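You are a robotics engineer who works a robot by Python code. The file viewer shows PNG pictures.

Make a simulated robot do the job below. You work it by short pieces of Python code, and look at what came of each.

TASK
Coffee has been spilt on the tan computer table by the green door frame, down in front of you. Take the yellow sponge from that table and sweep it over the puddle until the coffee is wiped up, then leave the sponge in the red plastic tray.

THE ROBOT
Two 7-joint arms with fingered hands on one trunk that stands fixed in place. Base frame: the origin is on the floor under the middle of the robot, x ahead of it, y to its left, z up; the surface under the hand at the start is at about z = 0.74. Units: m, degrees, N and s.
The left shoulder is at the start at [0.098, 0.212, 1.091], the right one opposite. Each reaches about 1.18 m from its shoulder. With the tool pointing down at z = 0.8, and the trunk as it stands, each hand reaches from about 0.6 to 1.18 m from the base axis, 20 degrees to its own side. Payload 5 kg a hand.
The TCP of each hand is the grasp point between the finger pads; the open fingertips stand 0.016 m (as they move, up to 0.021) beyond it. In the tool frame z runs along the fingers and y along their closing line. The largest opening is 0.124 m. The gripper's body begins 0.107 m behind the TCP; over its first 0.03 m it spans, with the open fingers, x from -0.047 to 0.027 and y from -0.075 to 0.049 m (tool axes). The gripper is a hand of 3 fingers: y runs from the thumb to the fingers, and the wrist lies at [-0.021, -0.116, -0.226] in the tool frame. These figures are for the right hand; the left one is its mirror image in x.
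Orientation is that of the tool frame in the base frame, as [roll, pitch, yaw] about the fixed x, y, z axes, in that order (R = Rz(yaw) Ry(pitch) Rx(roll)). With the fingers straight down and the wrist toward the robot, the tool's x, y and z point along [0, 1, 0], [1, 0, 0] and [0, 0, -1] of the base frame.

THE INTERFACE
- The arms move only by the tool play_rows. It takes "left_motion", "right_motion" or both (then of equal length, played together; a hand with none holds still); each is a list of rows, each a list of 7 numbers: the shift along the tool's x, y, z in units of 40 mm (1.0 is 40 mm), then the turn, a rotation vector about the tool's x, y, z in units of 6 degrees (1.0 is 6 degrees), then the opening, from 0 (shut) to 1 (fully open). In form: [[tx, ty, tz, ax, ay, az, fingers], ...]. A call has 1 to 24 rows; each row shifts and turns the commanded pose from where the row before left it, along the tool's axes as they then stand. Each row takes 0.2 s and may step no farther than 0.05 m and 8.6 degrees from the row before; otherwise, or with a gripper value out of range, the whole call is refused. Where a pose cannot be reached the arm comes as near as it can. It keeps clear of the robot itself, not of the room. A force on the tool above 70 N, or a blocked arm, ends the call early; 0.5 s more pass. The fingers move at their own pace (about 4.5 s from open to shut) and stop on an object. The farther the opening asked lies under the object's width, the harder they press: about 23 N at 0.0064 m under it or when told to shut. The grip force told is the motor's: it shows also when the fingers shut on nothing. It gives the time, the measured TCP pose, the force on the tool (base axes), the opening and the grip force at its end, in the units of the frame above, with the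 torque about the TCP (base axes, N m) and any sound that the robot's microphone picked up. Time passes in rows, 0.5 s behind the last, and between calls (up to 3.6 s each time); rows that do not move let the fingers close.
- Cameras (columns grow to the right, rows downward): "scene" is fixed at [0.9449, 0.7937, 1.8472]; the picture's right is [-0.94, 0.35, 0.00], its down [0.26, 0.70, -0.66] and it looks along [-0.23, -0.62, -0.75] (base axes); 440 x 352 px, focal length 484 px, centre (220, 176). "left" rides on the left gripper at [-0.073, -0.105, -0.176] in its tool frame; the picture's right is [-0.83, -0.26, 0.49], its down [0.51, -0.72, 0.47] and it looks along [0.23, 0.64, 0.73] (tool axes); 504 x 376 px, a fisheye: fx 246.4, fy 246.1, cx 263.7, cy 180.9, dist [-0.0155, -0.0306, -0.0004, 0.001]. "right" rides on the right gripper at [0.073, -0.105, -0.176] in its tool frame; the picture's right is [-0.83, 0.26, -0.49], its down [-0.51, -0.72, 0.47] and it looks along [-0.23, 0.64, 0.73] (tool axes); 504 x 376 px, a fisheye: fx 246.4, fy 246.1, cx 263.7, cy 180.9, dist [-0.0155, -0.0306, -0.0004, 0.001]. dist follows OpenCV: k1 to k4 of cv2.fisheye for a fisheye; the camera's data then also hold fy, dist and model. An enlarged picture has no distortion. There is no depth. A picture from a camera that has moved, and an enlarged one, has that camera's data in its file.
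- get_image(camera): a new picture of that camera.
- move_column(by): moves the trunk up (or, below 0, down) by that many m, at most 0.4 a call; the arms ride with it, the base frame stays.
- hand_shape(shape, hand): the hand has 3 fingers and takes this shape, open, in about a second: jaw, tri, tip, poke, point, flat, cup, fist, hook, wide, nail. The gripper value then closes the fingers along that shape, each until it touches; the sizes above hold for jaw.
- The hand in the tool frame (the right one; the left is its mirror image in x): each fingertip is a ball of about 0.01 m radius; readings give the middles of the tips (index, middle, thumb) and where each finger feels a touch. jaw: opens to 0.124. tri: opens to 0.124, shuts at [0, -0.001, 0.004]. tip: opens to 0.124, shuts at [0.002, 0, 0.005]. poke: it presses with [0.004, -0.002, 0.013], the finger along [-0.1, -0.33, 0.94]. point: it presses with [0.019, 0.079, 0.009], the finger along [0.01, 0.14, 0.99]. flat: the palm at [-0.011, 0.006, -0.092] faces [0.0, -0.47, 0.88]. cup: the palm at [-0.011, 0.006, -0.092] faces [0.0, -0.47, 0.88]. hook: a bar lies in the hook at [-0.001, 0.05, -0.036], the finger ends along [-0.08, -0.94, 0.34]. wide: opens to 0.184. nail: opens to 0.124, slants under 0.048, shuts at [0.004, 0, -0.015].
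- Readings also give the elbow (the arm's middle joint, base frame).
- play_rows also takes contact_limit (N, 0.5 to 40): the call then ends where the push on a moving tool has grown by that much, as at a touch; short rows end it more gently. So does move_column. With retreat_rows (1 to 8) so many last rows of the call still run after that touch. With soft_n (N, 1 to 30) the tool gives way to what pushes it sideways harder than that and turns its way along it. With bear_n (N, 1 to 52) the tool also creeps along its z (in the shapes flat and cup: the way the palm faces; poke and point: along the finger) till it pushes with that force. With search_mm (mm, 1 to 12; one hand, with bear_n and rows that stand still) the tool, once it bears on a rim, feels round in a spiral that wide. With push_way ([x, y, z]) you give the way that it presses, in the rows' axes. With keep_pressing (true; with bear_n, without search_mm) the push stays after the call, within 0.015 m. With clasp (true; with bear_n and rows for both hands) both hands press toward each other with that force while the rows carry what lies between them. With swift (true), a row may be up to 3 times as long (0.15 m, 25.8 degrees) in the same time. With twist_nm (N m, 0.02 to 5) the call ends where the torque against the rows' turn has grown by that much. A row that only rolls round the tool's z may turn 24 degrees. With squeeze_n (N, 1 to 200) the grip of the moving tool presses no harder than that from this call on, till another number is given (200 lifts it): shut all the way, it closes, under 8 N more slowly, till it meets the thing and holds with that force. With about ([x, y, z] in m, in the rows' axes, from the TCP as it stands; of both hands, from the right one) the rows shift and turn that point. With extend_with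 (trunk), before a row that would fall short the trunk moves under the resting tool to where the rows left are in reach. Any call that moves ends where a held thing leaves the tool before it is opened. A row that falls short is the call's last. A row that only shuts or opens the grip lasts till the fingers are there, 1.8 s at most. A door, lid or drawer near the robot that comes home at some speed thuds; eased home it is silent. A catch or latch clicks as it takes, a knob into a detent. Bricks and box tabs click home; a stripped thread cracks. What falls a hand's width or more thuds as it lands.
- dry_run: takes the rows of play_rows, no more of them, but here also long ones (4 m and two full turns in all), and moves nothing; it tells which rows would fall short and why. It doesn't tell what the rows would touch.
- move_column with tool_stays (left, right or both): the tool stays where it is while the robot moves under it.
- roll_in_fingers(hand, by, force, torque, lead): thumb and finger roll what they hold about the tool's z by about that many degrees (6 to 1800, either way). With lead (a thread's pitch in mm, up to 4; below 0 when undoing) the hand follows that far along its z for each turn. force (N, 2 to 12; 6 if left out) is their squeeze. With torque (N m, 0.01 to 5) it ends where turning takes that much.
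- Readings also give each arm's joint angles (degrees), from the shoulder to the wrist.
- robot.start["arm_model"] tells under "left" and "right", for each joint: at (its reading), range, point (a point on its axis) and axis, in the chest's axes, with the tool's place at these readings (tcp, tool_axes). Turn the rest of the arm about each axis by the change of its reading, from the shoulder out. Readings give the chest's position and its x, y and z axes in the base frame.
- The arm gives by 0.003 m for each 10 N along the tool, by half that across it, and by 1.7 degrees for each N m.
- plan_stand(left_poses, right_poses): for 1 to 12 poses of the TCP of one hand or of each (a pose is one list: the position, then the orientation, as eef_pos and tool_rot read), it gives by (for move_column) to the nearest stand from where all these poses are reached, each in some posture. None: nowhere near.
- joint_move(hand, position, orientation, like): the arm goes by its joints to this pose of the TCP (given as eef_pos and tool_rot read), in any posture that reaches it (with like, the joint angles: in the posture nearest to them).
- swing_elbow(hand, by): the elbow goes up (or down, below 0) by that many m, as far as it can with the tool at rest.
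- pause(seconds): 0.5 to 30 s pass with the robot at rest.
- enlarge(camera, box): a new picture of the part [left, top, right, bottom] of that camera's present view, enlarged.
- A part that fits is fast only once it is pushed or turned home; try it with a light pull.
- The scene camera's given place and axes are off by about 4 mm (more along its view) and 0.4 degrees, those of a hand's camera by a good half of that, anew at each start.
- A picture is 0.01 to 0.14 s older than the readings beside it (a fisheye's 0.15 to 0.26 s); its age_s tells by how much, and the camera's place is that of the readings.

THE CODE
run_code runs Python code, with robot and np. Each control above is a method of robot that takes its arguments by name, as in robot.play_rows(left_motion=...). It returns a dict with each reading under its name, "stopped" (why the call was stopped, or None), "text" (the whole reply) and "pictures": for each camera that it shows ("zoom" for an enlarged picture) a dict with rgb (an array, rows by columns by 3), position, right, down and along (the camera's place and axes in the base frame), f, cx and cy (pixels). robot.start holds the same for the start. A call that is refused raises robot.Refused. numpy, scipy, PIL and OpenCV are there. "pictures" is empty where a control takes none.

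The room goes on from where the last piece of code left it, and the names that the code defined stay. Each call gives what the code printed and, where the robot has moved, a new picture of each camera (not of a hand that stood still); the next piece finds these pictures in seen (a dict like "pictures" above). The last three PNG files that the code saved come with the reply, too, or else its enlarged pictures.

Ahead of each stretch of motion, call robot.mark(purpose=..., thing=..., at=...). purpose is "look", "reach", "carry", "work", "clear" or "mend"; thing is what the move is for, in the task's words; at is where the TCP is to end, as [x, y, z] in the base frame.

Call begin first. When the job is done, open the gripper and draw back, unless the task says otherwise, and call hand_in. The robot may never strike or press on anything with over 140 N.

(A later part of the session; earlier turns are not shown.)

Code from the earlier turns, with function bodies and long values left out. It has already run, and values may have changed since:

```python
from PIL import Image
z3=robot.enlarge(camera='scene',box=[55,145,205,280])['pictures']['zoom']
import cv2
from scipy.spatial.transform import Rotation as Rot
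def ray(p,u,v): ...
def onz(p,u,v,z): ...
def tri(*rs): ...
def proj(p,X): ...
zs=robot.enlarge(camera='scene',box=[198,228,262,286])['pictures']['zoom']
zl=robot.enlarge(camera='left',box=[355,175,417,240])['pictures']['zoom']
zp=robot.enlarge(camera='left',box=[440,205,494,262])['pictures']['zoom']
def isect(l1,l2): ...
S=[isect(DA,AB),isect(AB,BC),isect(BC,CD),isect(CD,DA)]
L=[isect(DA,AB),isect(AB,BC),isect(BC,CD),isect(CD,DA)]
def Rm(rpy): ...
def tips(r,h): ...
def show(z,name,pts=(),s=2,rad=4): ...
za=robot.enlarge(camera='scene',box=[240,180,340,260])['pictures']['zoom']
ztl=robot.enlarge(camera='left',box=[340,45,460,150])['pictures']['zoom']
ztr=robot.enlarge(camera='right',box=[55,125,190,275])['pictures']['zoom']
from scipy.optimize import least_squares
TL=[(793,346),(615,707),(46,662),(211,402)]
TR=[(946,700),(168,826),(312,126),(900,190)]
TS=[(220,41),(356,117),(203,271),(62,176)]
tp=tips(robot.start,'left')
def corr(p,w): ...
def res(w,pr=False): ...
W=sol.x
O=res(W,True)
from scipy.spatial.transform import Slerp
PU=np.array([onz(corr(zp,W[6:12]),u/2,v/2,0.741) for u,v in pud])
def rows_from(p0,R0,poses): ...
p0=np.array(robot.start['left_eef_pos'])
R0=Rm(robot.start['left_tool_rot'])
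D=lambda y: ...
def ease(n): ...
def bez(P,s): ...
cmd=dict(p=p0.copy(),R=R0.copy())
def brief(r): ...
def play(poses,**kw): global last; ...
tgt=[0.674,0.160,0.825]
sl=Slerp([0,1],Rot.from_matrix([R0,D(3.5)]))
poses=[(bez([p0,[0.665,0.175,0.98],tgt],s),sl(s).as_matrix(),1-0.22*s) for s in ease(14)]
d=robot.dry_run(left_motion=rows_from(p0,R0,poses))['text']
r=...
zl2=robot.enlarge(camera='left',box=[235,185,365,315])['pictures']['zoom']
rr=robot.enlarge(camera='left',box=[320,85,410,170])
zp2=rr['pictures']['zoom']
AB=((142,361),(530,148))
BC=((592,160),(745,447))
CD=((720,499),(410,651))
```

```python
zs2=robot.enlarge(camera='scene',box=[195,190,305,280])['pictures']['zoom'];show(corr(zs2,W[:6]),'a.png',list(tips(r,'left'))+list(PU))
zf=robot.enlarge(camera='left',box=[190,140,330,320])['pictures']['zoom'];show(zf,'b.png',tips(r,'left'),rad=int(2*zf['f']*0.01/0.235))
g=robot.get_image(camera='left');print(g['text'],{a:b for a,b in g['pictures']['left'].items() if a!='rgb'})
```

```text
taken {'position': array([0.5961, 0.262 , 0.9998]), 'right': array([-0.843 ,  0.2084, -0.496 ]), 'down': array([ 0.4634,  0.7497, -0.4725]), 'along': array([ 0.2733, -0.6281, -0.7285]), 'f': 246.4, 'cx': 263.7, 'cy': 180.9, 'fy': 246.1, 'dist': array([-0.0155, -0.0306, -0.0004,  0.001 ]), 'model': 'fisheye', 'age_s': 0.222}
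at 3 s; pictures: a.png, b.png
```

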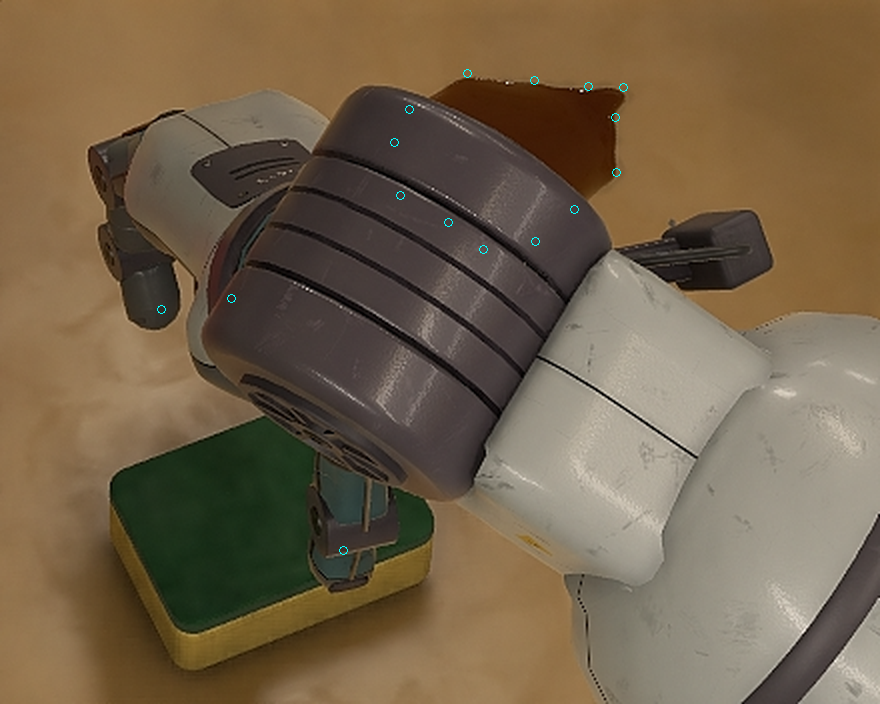

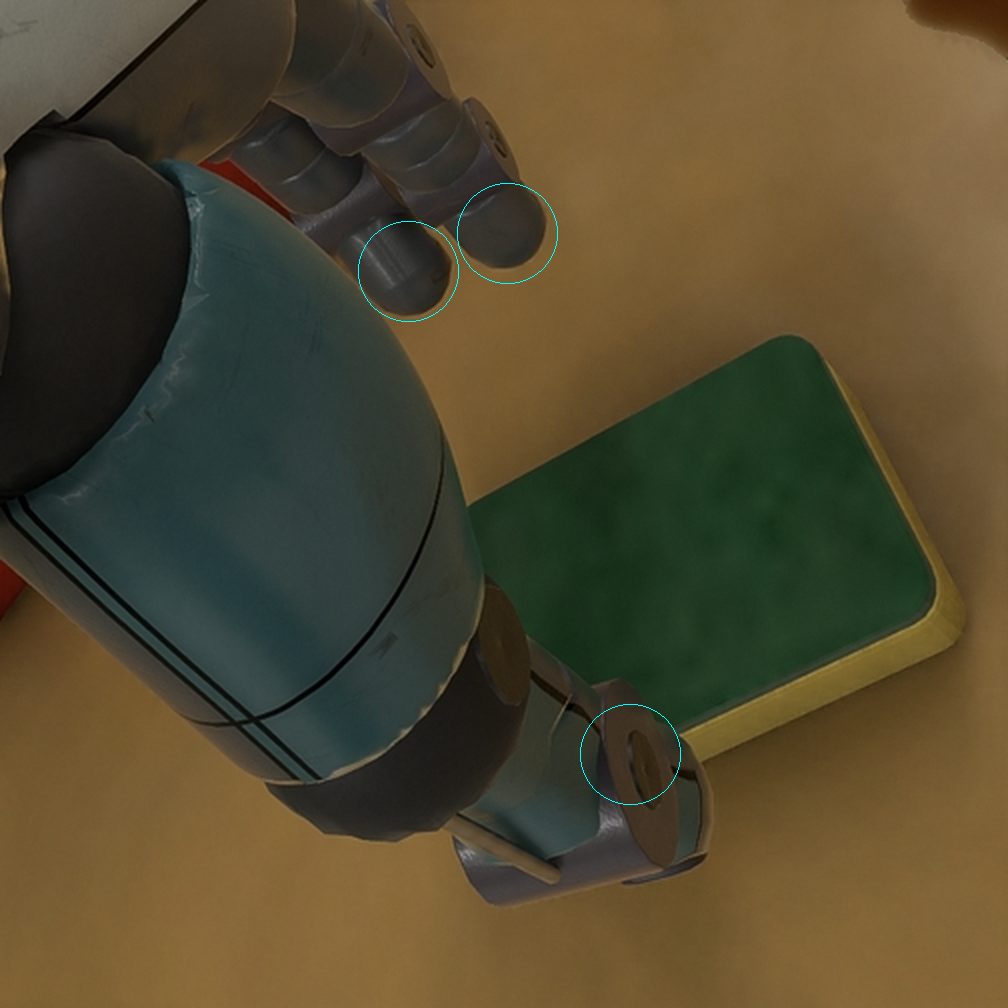

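```python
def corrc(p,w):
    M=np.array([p['right'],p['down'],p['along']]).T
    return corr(p,np.r_[M@w[:3],M@w[3:]])
B2,C2=isect(AB,BC),isect(BC,CD);tp2=tips(r,'left')
def res2(w,pr=False):
    ws,wl,wr=w[:6],w[6:12],w[12:]
    rr=[*(ws[:3]/0.007),*(ws[3:]/[0.004,.004,.008]),*(wl[:3]/0.004),*(wl[3:]/[0.0025,.0025,.005]),*(wr[:3]/0.004),*(wr[3:]/[0.0025,.0025,.005])]
    s_=lambda z,uv,k=2:ray(corrc(z,ws),uv[0]/k,uv[1]/k)
    l_=lambda z,uv,k=2:ray(corrc(z,wl),uv[0]/k,uv[1]/k)
    r_=lambda z,uv,k=2:ray(corrc(z,wr),uv[0]/k,uv[1]/k)
    for X,(o,d),sg in((tp[1],s_(za,(199,554)),.002),(tp[2],s_(za,(738,315)),.002),(tp2[1],s_(zs2,(152,302)),.002),(tp2[0],l_(zf,(501,226)),.001),(tp2[1],l_(zf,(404,270)),.001)):
        rr+=list(np.cross(X-o,d)/sg)
    sets=[(l_(ztl,a),r_(ztr,b),s_(z3,c,1)) for a,b,c in zip(TL,TR,TS)]
    sets+=[(s_(zs,s),l_(zl,l))+((l_(zl2,m),) if m is not None else ()) for s,l,m in zip(S,L,(None,B2,C2,None))]
    sets+=[(l_(ztl,(225,528)),r_(ztr,(862,290)))]
    sets+=[(l_(zp2,(728,324)),l_(zp,(716,650)),s_(zs2,(625,90))),(l_(zp2,(318,410)),l_(zp,(590,380)),s_(zs2,(467,78))),(l_(zp2,(728,525)),l_(zp,(440,628)),s_(zs2,(616,177)))]
    out=[]
    for rs in sets:
        x,e=tri(*rs);out.append(x)
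        for o,d in rs:rr+=list(np.cross(x-o,d)/0.001)
    out=np.array(out)
    rr+=list((out[:4,2]-out[:4,2].mean())/0.001)
    rr.append((out[4:8,2].mean()-0.03-out[9:,2].mean())/0.002)
    return out if pr else rr
sol=least_squares(res2,np.zeros(18),x_scale=0.003);W2=sol.x;print(W2.reshape(3,6),sol.cost)
O2=res2(W2,True);print(O2);print('tray',O2[:4].mean(0),'sponge',O2[4:8].mean(0))
```

```text
[[-0.0004  0.0085  0.0012  0.0024 -0.0051  0.0036]
 [ 0.0016 -0.0017  0.0005  0.0004  0.0009  0.0061]
 [ 0.0017  0.0003  0.0006 -0.0006  0.0002  0.0048]] 18.31460738310033
[[ 0.8424 -0.1987  0.8244]
 [ 0.7338 -0.0385  0.8259]
 [ 0.9277  0.0915  0.8255]
 [ 1.0363 -0.0701  0.8249]
 [ 0.7247  0.1332  0.7666]
 [ 0.6302  0.1283  0.7682]
 [ 0.6261  0.1912  0.7665]
 [ 0.72    0.1977  0.7661]
 [ 1.0322 -0.0682  0.7428]
 [ 0.4777  0.0216  0.7329]
 [ 0.5301 -0.006   0.7323]
 [ 0.4974  0.0566  0.7326]]
tray [ 0.8851 -0.0539  0.8252] sponge [0.6752 0.1626 0.7669]
at 3 s; pictures: none, as the robot has not moved
```

```python
tgt=np.array([0.6735,0.163,0.761]);a=cmd['p'].copy()
robot.mark(purpose='reach',thing='yellow sponge',at=list(map(float,tgt)))
r=play([(a+(tgt-a)*s,D(3.5),0.78-0.06*s) for s in ease(5)])
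zl3=robot.enlarge(camera='left',box=[190,140,340,320])['pictures']['zoom'];show(corrc(zl3,W2[6:12]),'a.png',list(O2[4:8])+list(O2[4:8]-[0,0,0.03]))
```

```text
clock: 4.8
left_eef_pos: [0.6717, 0.1665, 0.7609]
left_tool_rot: [179.7, -0.1, 3.4]
left_contact_force: [0.2, -0.2, -0.4]
left_moment: [0.01, -0.02, -0.02]
left_grip_width: 0.0916
left_grip_force: 0.1
left_shape: jaw
left_fingertips: [[-0.0079, 0.0551, 0.0051], [0.0145, 0.0553, 0.005], [0.0002, -0.0562, 0.0039]]
left_joint angles: [77.1, 45.4, -36.9, 107.6, 87.4, -83.3, -42.1]
left_elbow: [0.3514, 0.5342, 0.846]
left joints allow a turn about the tool's z of: [150.0, -180.0]
trunk travel left (down, up): [-0.28, 0.283]
chest position: [0.0818, 0.0005, 1.1031]
chest axes: [[0.8096, 0.0, -0.587], [0.0, 1.0, -0.0001], [0.587, 0.0001, 0.8096]]
at 5 s; pictures: scene, left, a.png
```

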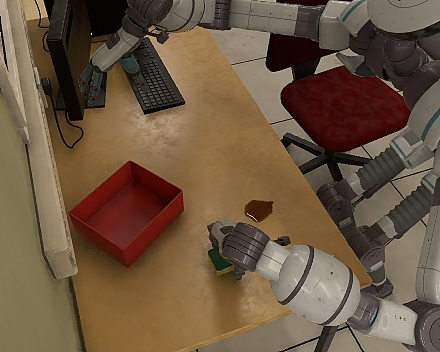

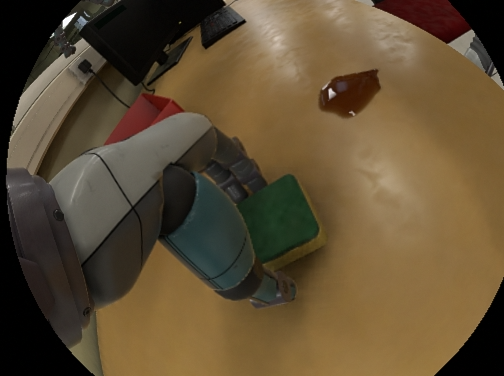

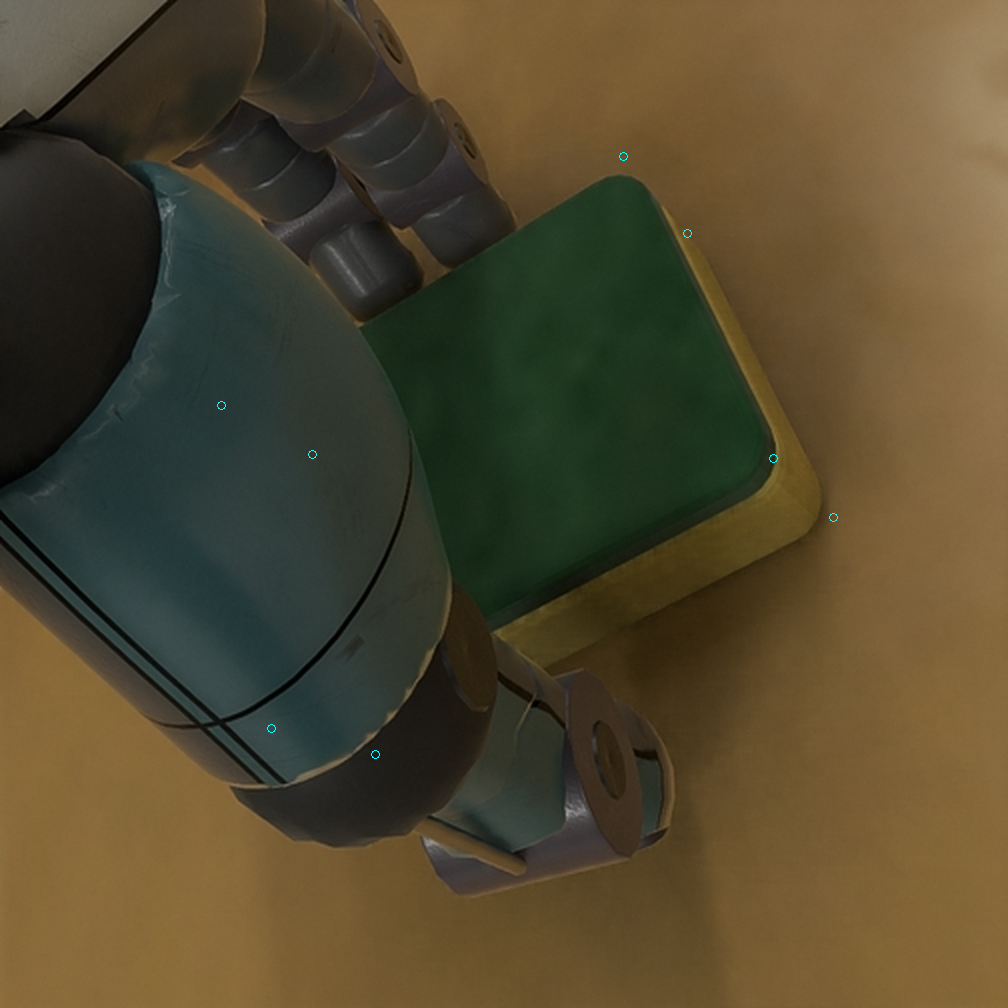

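```python
def sync():
    cmd['p']=np.array(last['left_eef_pos']);cmd['R']=Rm(last['left_tool_rot'])
sync()
tgt=np.array([0.673,0.1635,0.760])
robot.mark(purpose='reach',thing='yellow sponge',at=list(map(float,tgt)))
rows=rows_from(cmd['p'],cmd['R'],[(tgt,D(3.5),0.6)])+[[0,0,0,0,0,0,0.3]]
last=r=robot.play_rows(left_motion=rows,squeeze_n=16);brief(r)
zl4=robot.enlarge(camera='left',box=[190,140,340,320])['pictures']['zoom'];show(corrc(zl4,W2[6:12]),'a.png',list(O2[4:8])+list(O2[4:8]-[0,0,0.03]))
show(robot.enlarge(camera='scene',box=[195,210,285,290])['pictures']['zoom'],'b.png')
```

```text
clock: 6.7
left_eef_pos: [0.6737, 0.1628, 0.76]
left_tool_rot: [-179.6, 0.0, 3.4]
left_contact_force: [-0.1, -0.6, 0.1]
left_moment: [0.0, 0.03, 0.0]
left_grip_width: 0.0368
left_grip_force: 10.6
left_shape: jaw
left_fingertips: [[-0.0072, 0.0221, 0.0044], [0.0155, 0.0254, 0.0039], [0.0, -0.0276, 0.0025]]
left_joint angles: [77.7, 44.8, -37.5, 107.3, 86.8, -83.8, -41.5]
left_elbow: [0.3553, 0.5289, 0.8448]
left joints allow a turn about the tool's z of: [150.0, -180.0]
trunk travel left (down, up): [-0.28, 0.283]
chest position: [0.0818, 0.0004, 1.1031]
chest axes: [[0.8096, 0.0, -0.587], [0.0, 1.0, 0.0], [0.587, 0.0, 0.8096]]
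at 7 s; pictures: scene, left, a.png, b.png
```

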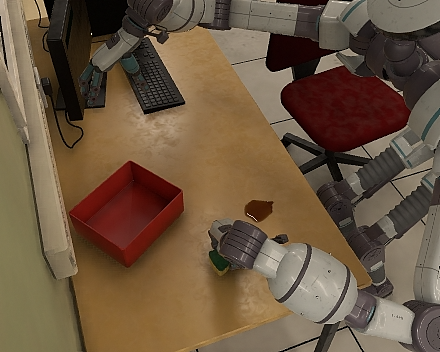

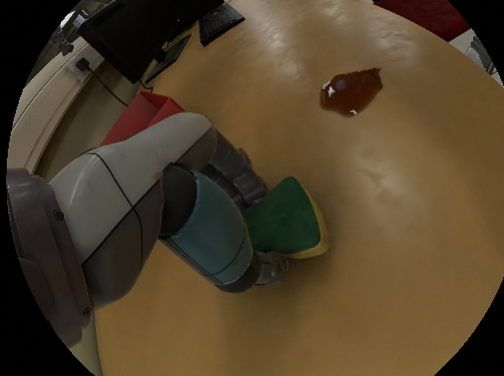

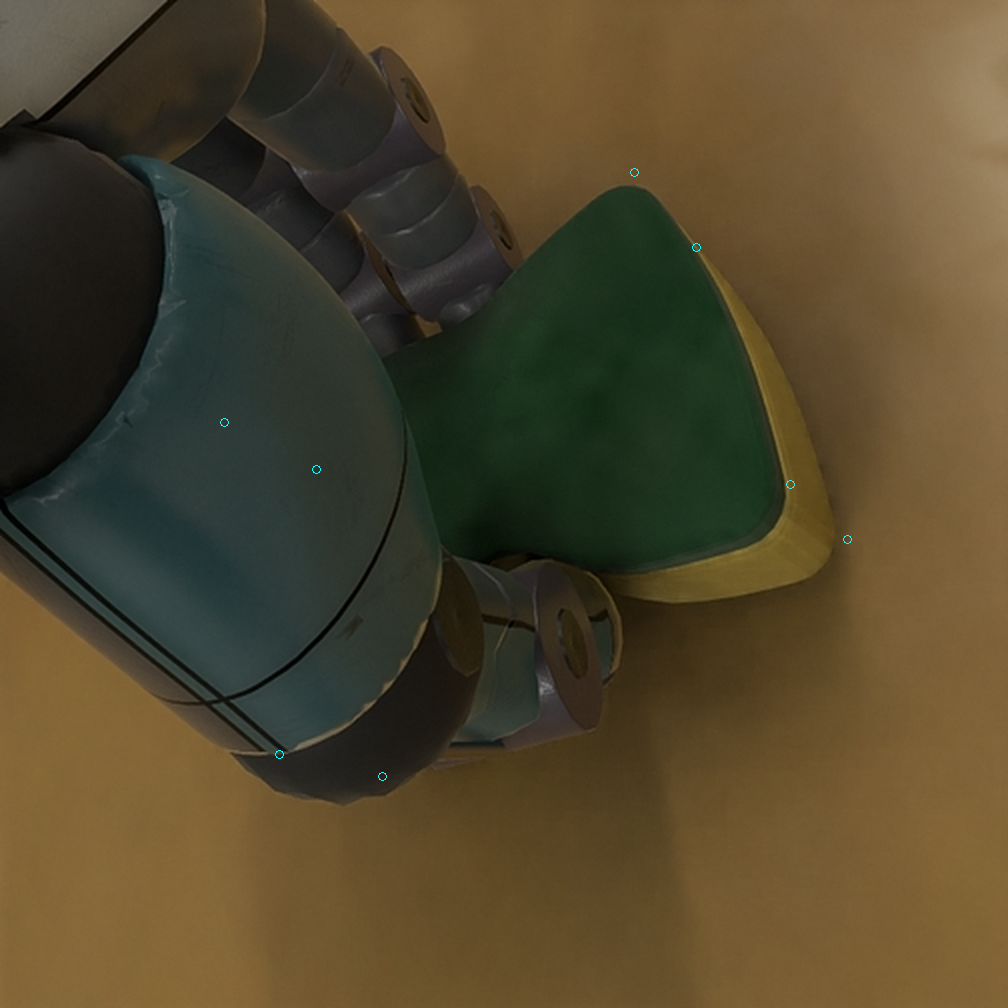

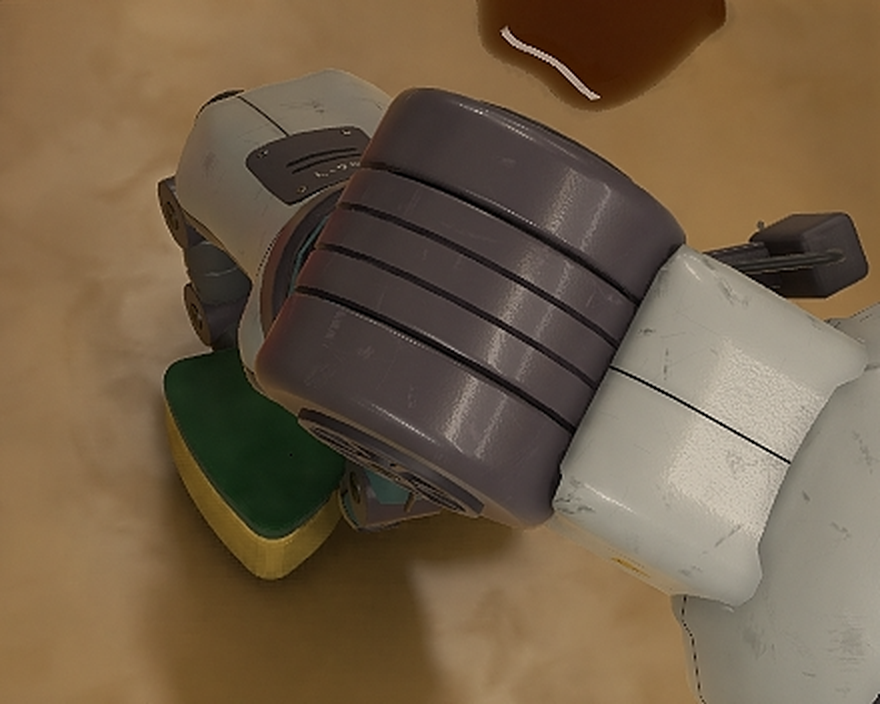

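```python
sync();G=0.36
a=cmd['p'].copy();tgt=np.array([0.543,0.122,0.760])
poses=[(bez([a,a+[-0.01,0,0.035],tgt+[0.01,0.01,0.035],tgt],s),D(3.5),G) for s in ease(9)]
test=poses+[(p,D(3.5),G) for p in([.543,.08,.755],[.543,.04,.755],[.543,0,.755],[.543,-.04,.755],[.505,-.04,.755],[.505,0,.755],[.505,.04,.755],[.505,.08,.755],[.505,.13,.755])]
d=robot.dry_run(left_motion=rows_from(cmd['p'],cmd['R'],test))['text'];print(d)
if d.startswith('every'):
    robot.mark(purpose='carry',thing='yellow sponge',at=list(map(float,tgt)))
    r=play(poses)
    show(robot.enlarge(camera='left',box=[190,90,370,320])['pictures']['zoom'],'a.png')
```

```text
every row is in reach
left fingertips at the last pose, as now bent (base frame): [[0.499, 0.106, 0.751], [0.522, 0.104, 0.752], [0.504, 0.156, 0.753]]
clock: 9.0
left_eef_pos: [0.5436, 0.1209, 0.7619]
left_tool_rot: [179.8, -0.2, 3.9]
left_contact_force: [-0.8, 0.7, -0.6]
left_moment: [-0.02, 0.0, 0.0]
left_grip_width: 0.0398
left_grip_force: 0.9
left_shape: jaw
left_fingertips: [[-0.0096, 0.0323, 0.0052], [0.016, 0.032, 0.0053], [0.0004, -0.0337, 0.0037]]
left_joint angles: [69.5, 50.4, -37.1, 127.7, 83.0, -78.5, -28.1]
left_elbow: [0.2971, 0.5685, 0.8409]
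left joints allow a turn about the tool's z of: [180.0, -100.0]
trunk travel left (down, up): [-0.28, 0.283]
chest position: [0.0818, 0.0004, 1.1032]
chest axes: [[0.8096, 0.0, -0.587], [0.0, 1.0, 0.0], [0.587, 0.0, 0.8096]]
at 9 s; pictures: scene, left, a.png
```

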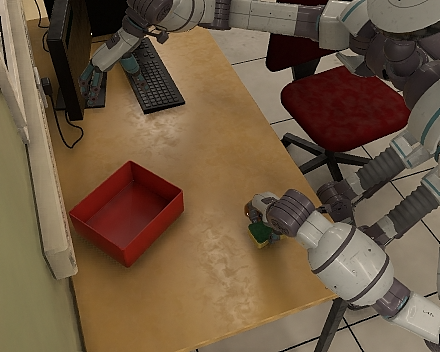

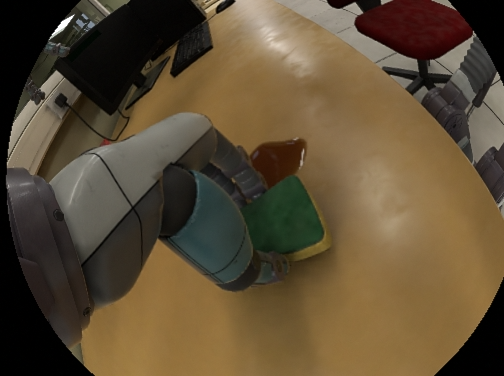

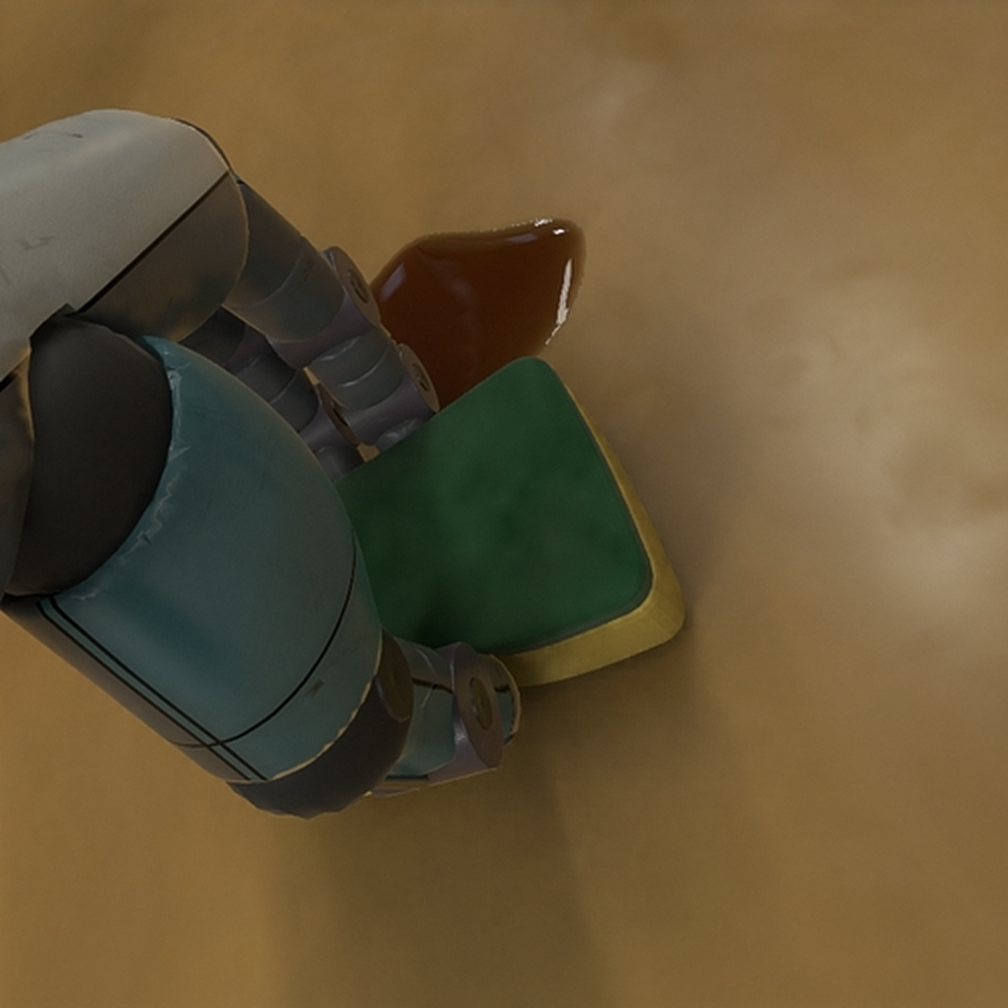

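```python
sync();G=0.31
a=cmd['p'].copy();z=0.759
poses=[([0.543,0.121,z],D(3.5),G),([0.543,0.119,z],D(3.5),G),([0.543,0.116,z],D(3.5),G),([0.543,0.112,z],D(3.5),G),([0.543,0.106,z],D(3.5),G)]+[([0.543,y,z],D(3.5),G) for y in np.linspace(0.098,-0.04,18)]
robot.mark(purpose='work',thing='coffee puddle',at=[0.543,-0.04,0.757])
r=play(poses,bear_n=4)
show(robot.enlarge(camera='left',box=[200,140,420,370])['pictures']['zoom'],'a.png')
show(robot.enlarge(camera='scene',box=[215,160,315,240])['pictures']['zoom'],'b.png')
```

```text
clock: 14.1
left_eef_pos: [0.5434, -0.0394, 0.7568]
left_tool_rot: [-179.8, 0.2, 3.4]
left_contact_force: [0.3, 2.0, 3.2]
left_moment: [0.06, 0.03, 0.0]
left_grip_width: 0.0383
left_grip_force: 2.5
left_shape: jaw
left_fingertips: [[-0.0091, 0.0289, 0.0053], [0.0165, 0.0293, 0.0043], [0.0001, -0.0313, 0.0037]]
left_touch: [[-0.0139, 0.0302, 0.0162], -, [-0.0048, -0.036, 0.0172]]
left_joint angles: [76.9, 31.3, -48.8, 124.5, 69.2, -83.1, -14.7]
left_elbow: [0.3933, 0.4383, 0.7892]
left joints allow a turn about the tool's z of: [180.0, -80.0]
trunk travel left (down, up): [-0.28, 0.283]
chest position: [0.0815, 0.0005, 1.1032]
chest axes: [[0.8098, -0.0001, -0.5867], [0.0, 1.0, -0.0001], [0.5867, 0.0001, 0.8098]]
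at 14 s; pictures: scene, left, a.png, b.png
```

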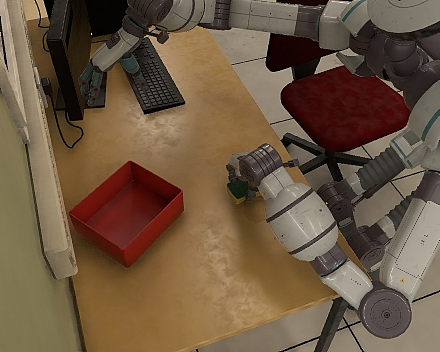

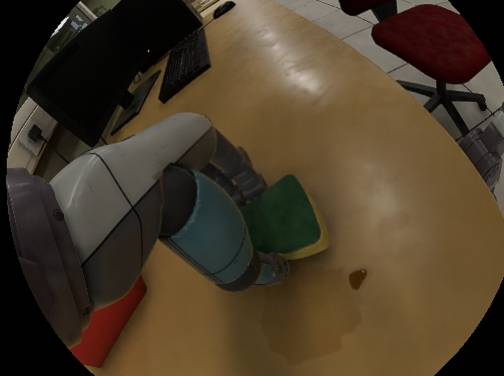

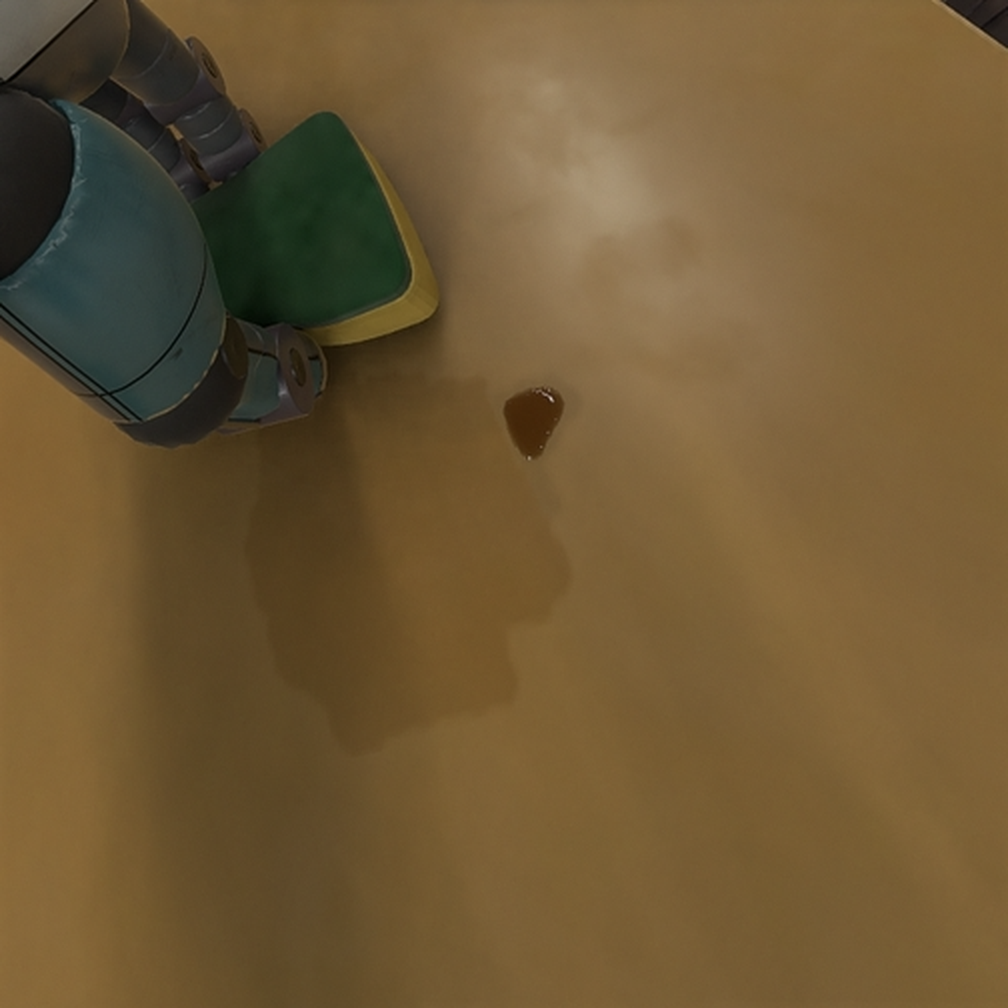

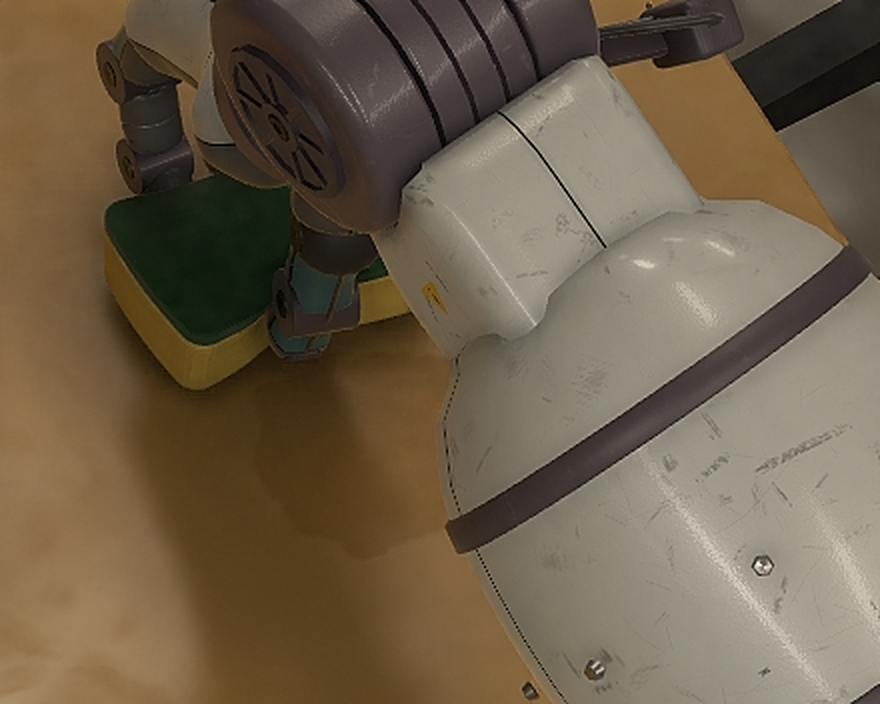

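```python
zz=corrc(robot.enlarge(camera='left',box=[200,140,420,370])['pictures']['zoom'],W2[6:12])
print(np.array([onz(zz,u/2,v/2,0.738) for u,v in[(535,420),(563,400),(485,380),(570,575),(515,700),(355,752),(280,675),(245,550),(335,375)]]))
sync();z=0.7575
pts=[(0.536,-0.041),(0.526,-0.040),(0.517,-0.036),(0.510,-0.029),(0.506,-0.021)]+[(0.505,y) for y in np.linspace(-0.012,0.118,17)]
poses=[([x,y,z],D(3.5),G) for x,y in pts]
robot.mark(purpose='work',thing='coffee puddle',at=[0.505,0.118,0.757])
r=play(poses,bear_n=3)
show(robot.enlarge(camera='left',box=[190,90,370,320])['pictures']['zoom'],'a.png')
show(robot.enlarge(camera='scene',box=[215,170,315,250])['pictures']['zoom'],'b.png')
```

```text
[[ 0.4856  0.0241  0.738 ]
 [ 0.4771  0.022   0.738 ]
 [ 0.4931  0.0111  0.738 ]
 [ 0.4932  0.0557  0.738 ]
 [ 0.5151  0.0737  0.738 ]
 [ 0.5554  0.0759  0.738 ]
 [ 0.5711  0.0589  0.738 ]
 [ 0.5748  0.0303  0.738 ]
 [ 0.5339 -0.0052  0.738 ]]
clock: 19.1
left_eef_pos: [0.5049, 0.1148, 0.7571]
left_tool_rot: [179.9, 0.2, 3.3]
left_contact_force: [-0.5, -1.2, 3.0]
left_moment: [0.03, 0.0, 0.01]
left_grip_width: 0.0382
left_grip_force: 1.5
left_shape: jaw
left_fingertips: [[-0.0093, 0.0306, 0.005], [0.0151, 0.0297, 0.0054], [-0.0003, -0.0288, 0.0045]]
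left_touch: [-, -, [-0.0052, -0.0344, 0.0174]]
left_joint angles: [66.8, 52.6, -37.3, 132.7, 82.0, -77.0, -25.7]
left_elbow: [0.2795, 0.5787, 0.8377]
left joints allow a turn about the tool's z of: [180.0, -40.0]
trunk travel left (down, up): [-0.28, 0.283]
chest position: [0.0815, 0.0003, 1.1032]
chest axes: [[0.8098, 0.0001, -0.5867], [0.0, 1.0, 0.0001], [0.5867, -0.0001, 0.8098]]
at 19 s; pictures: scene, left, a.png, b.png
```

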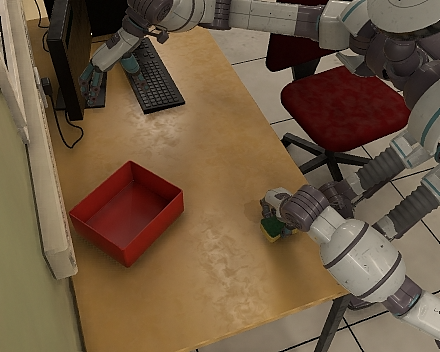

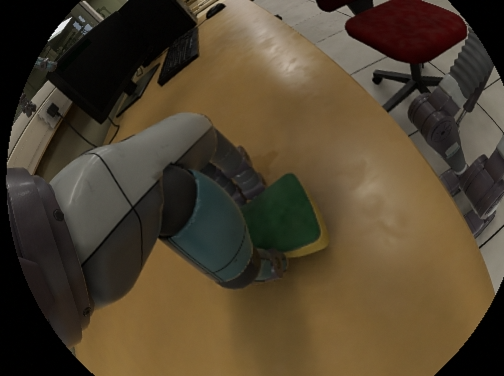

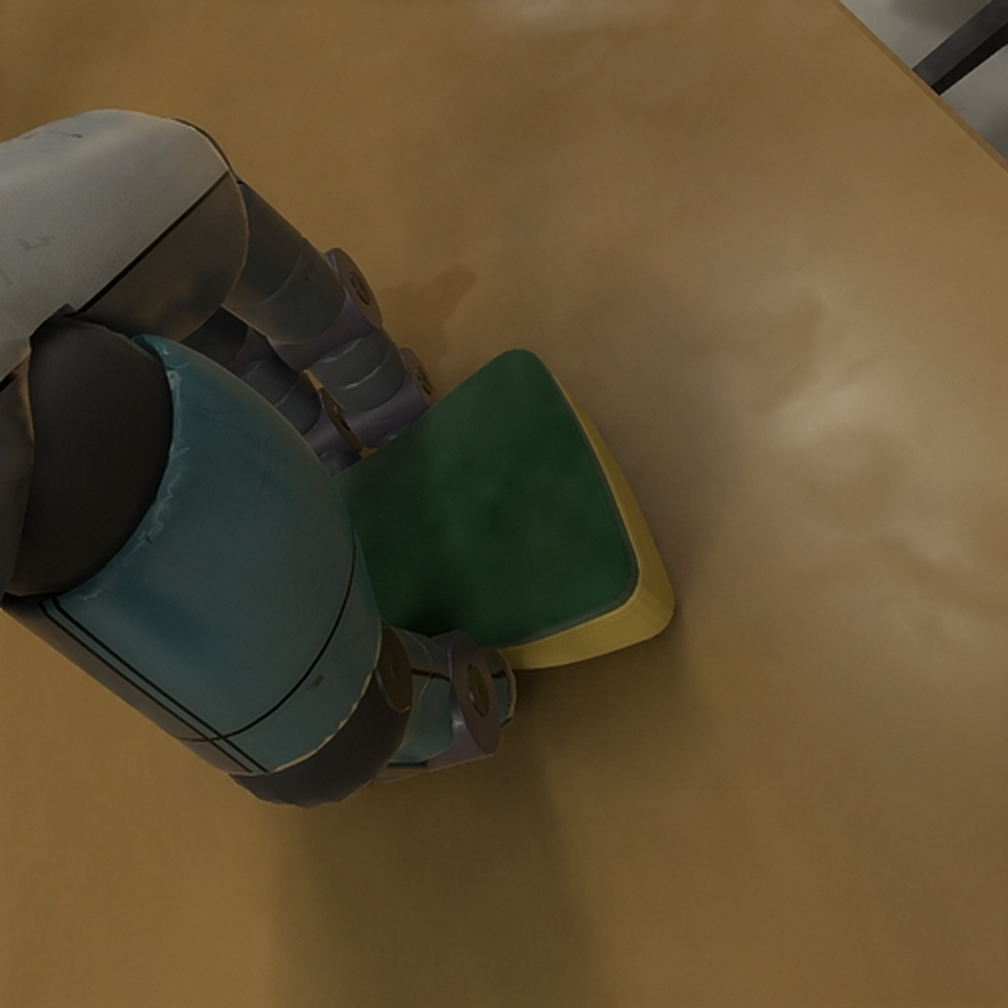

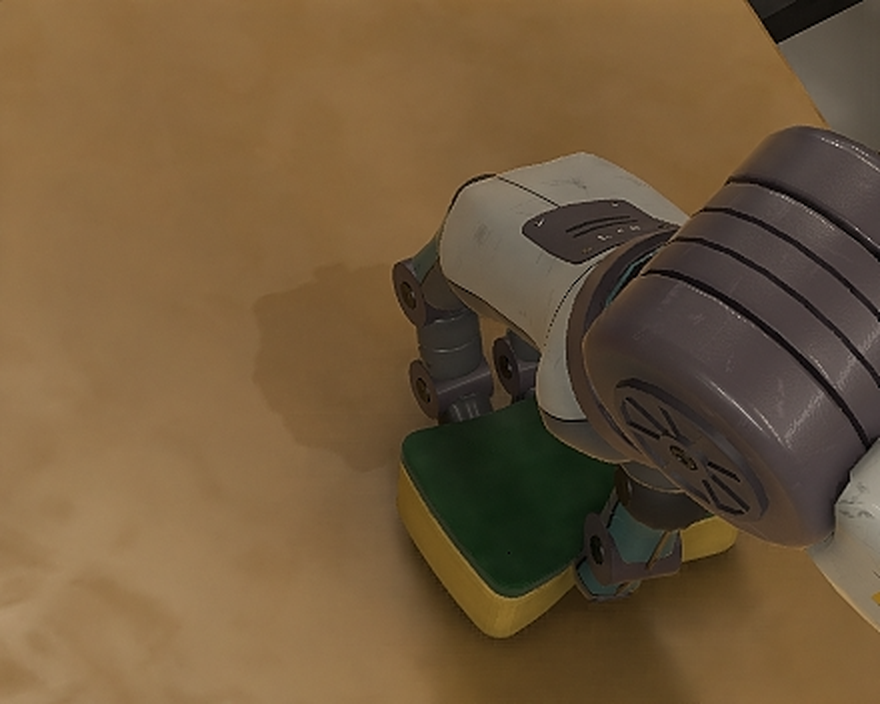

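```python
def topview(p,x0=0.44,x1=0.63,y0=-0.07,y1=0.12,n=570,z=0.739):
    xs=np.linspace(x1,x0,n);ys=np.linspace(y1,y0,n)
    X,Y=np.meshgrid(xs,ys,indexing='ij');d=np.stack([X,Y,np.full_like(X,z)],-1)-p['position']
    u=p['cx']+p['f']*(d@p['right'])/(d@p['along']);v=p['cy']+p['f']*(d@p['down'])/(d@p['along'])
    return cv2.remap(p['rgb'],u.astype('f4'),v.astype('f4'),cv2.INTER_LINEAR)
def enh(t):
    t=cv2.GaussianBlur(t.astype('f4'),(0,0),2)+1;q=t[...,2]/t[...,0];m=np.median(q)
    g=t[...,1];mg=np.median(g)
    return np.hstack([np.clip(128+(q-m)*1200,0,255),np.clip(128+(g-mg)*5,0,255)]).astype('u1')
zs5=corrc(robot.enlarge(camera='scene',box=[215,170,315,250])['pictures']['zoom'],W2[:6])
zl5=corrc(robot.enlarge(camera='left',box=[220,110,330,200])['pictures']['zoom'],W2[6:12])
Image.fromarray(np.vstack([enh(topview(zz)),enh(topview(zs5))])).save('a.png');show(zl5,'b.png')
pr=robot.get_image(camera='right')['pictures']['right'];print(proj(pr,[0.53,0.035,0.74]))
```

```text
[ 23.9976 322.4456]
at 19 s; pictures: a.png, b.png
```

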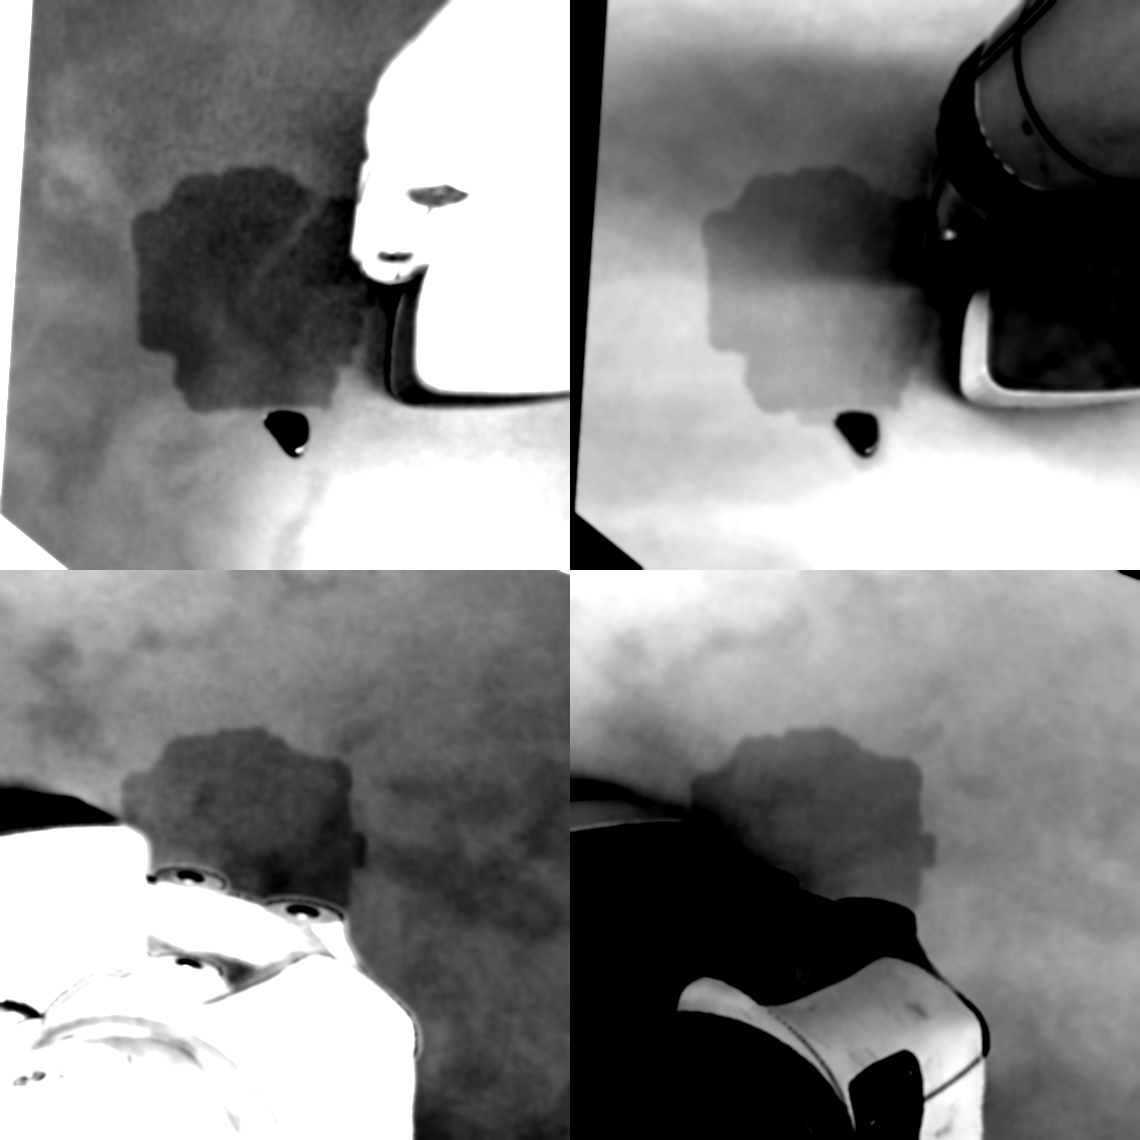

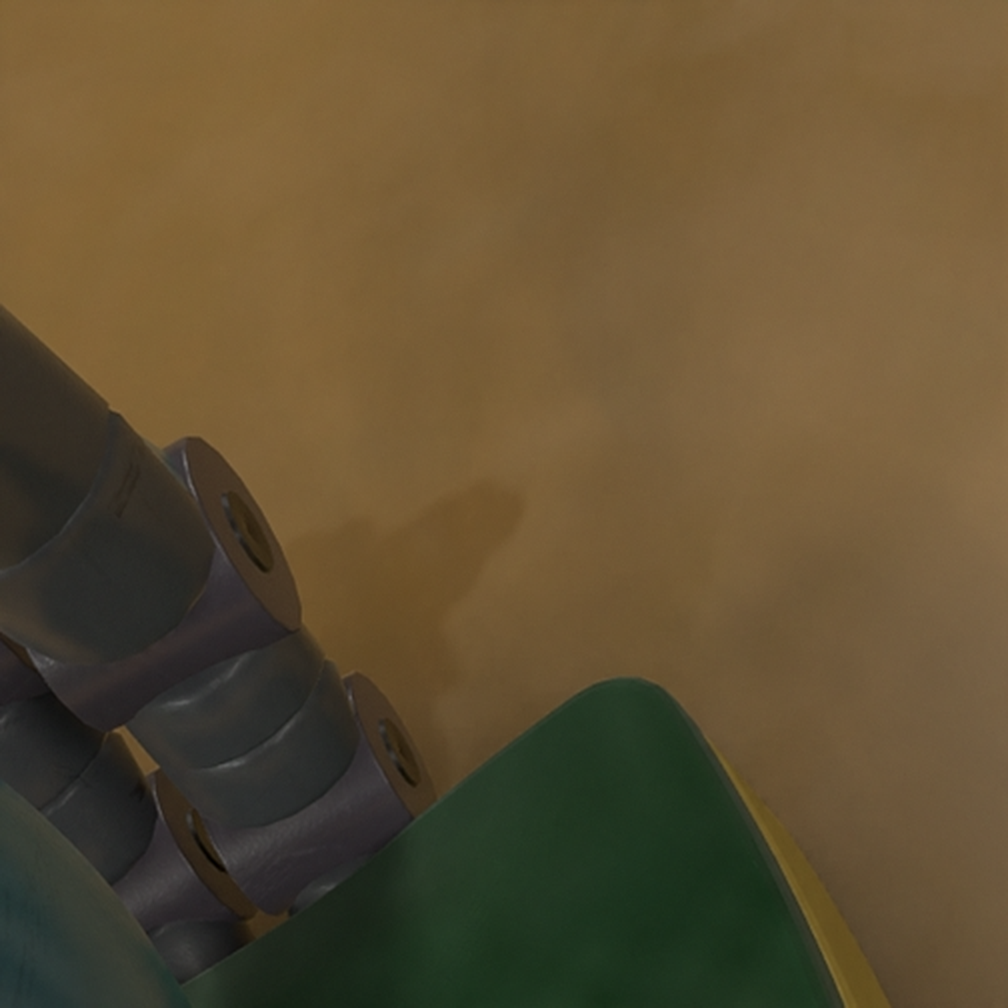

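```python
def samp(p,x,y,h=0.002):
    return topview(p,x-h,x+h,y-h,y+h,12).reshape(-1,3).mean(0)
def contrast(p,pairs): 
    for a,b in pairs: print(a,samp(p,*a)/samp(p,*b))
pairs=[((0.572,0.038),(0.582,0.038)),((0.568,0.058),(0.577,0.064)),((0.555,0.008),(0.555,-0.002)),((0.545,0.008),(0.547,-0.002)),((0.525,0.008),(0.525,-0.002))]
contrast(zs5,pairs)
sync();z=0.757;a=cmd['p'].copy()
ctrl=[[a[0],a[1],z],[0.503,0.03,z],[0.50,0.035,z],[0.60,0.036,z]]
poses=[([x,y,z],D(3.5),G) for x,y in [(0.510,0.110),(0.516,0.103),(0.522,0.096),(0.526,0.089)]+[(0.526+0.004*i/17,y) for i,y in enumerate(np.linspace(0.082,-0.036,18))]]
robot.mark(purpose='work',thing='coffee puddle',at=[0.530,-0.036,0.757])
r=play(poses,bear_n=5)
zz2=corrc(robot.enlarge(camera='left',box=[200,140,420,370])['pictures']['zoom'],W2[6:12]);show(zz2,'a.png')
Image.fromarray(np.vstack([enh(topview(zz)),enh(topview(zz2))])).save('b.png')
pp=[((0.53,0.068),(0.53,0.079)),((0.545,0.069),(0.545,0.08)),((0.503,0.055),(0.503,0.067))]
contrast(zz,pp);contrast(zz2,pp)
```

```text
(0.572, 0.038) [0.9005 0.8752 0.8127]
(0.568, 0.058) [0.8998 0.8713 0.8119]
(0.555, 0.008) [0.9225 0.9008 0.8367]
(0.545, 0.008) [0.9222 0.8908 0.823 ]
(0.525, 0.008) [0.9118 0.8846 0.8185]
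clock: 24.1
left_eef_pos: [0.5305, -0.0333, 0.7558]
left_tool_rot: [-179.9, -0.3, 3.5]
left_contact_force: [-0.5, 0.7, 2.7]
left_moment: [0.06, -0.03, 0.04]
left_grip_width: 0.0359
left_grip_force: 3.6
left_shape: jaw
left_fingertips: [[-0.0094, 0.027, 0.0056], [0.0167, 0.0276, 0.0052], [0.0003, -0.0264, 0.0023]]
left_touch: [-, -, [-0.0045, -0.0316, 0.0154]]
left_joint angles: [76.0, 32.7, -48.6, 126.9, 68.7, -82.8, -14.0]
left_elbow: [0.3854, 0.4486, 0.7844]
left joints allow a turn about the tool's z of: [190.0, -80.0]
trunk travel left (down, up): [-0.28, 0.283]
chest position: [0.0815, 0.0006, 1.1032]
chest axes: [[0.8098, -0.0001, -0.5868], [0.0, 1.0, -0.0002], [0.5868, 0.0001, 0.8098]]
(0.53, 0.068) [0.9134 0.8852 0.806 ]
(0.545, 0.069) [0.8946 0.8666 0.8132]
(0.503, 0.055) [0.9205 0.8927 0.8192]
(0.53, 0.068) [0.9144 0.9075 0.8467]
(0.545, 0.069) [0.9262 0.9168 0.8988]
(0.503, 0.055) [0.96   0.9498 0.9003]
at 24 s; pictures: scene, left, a.png, b.png
```

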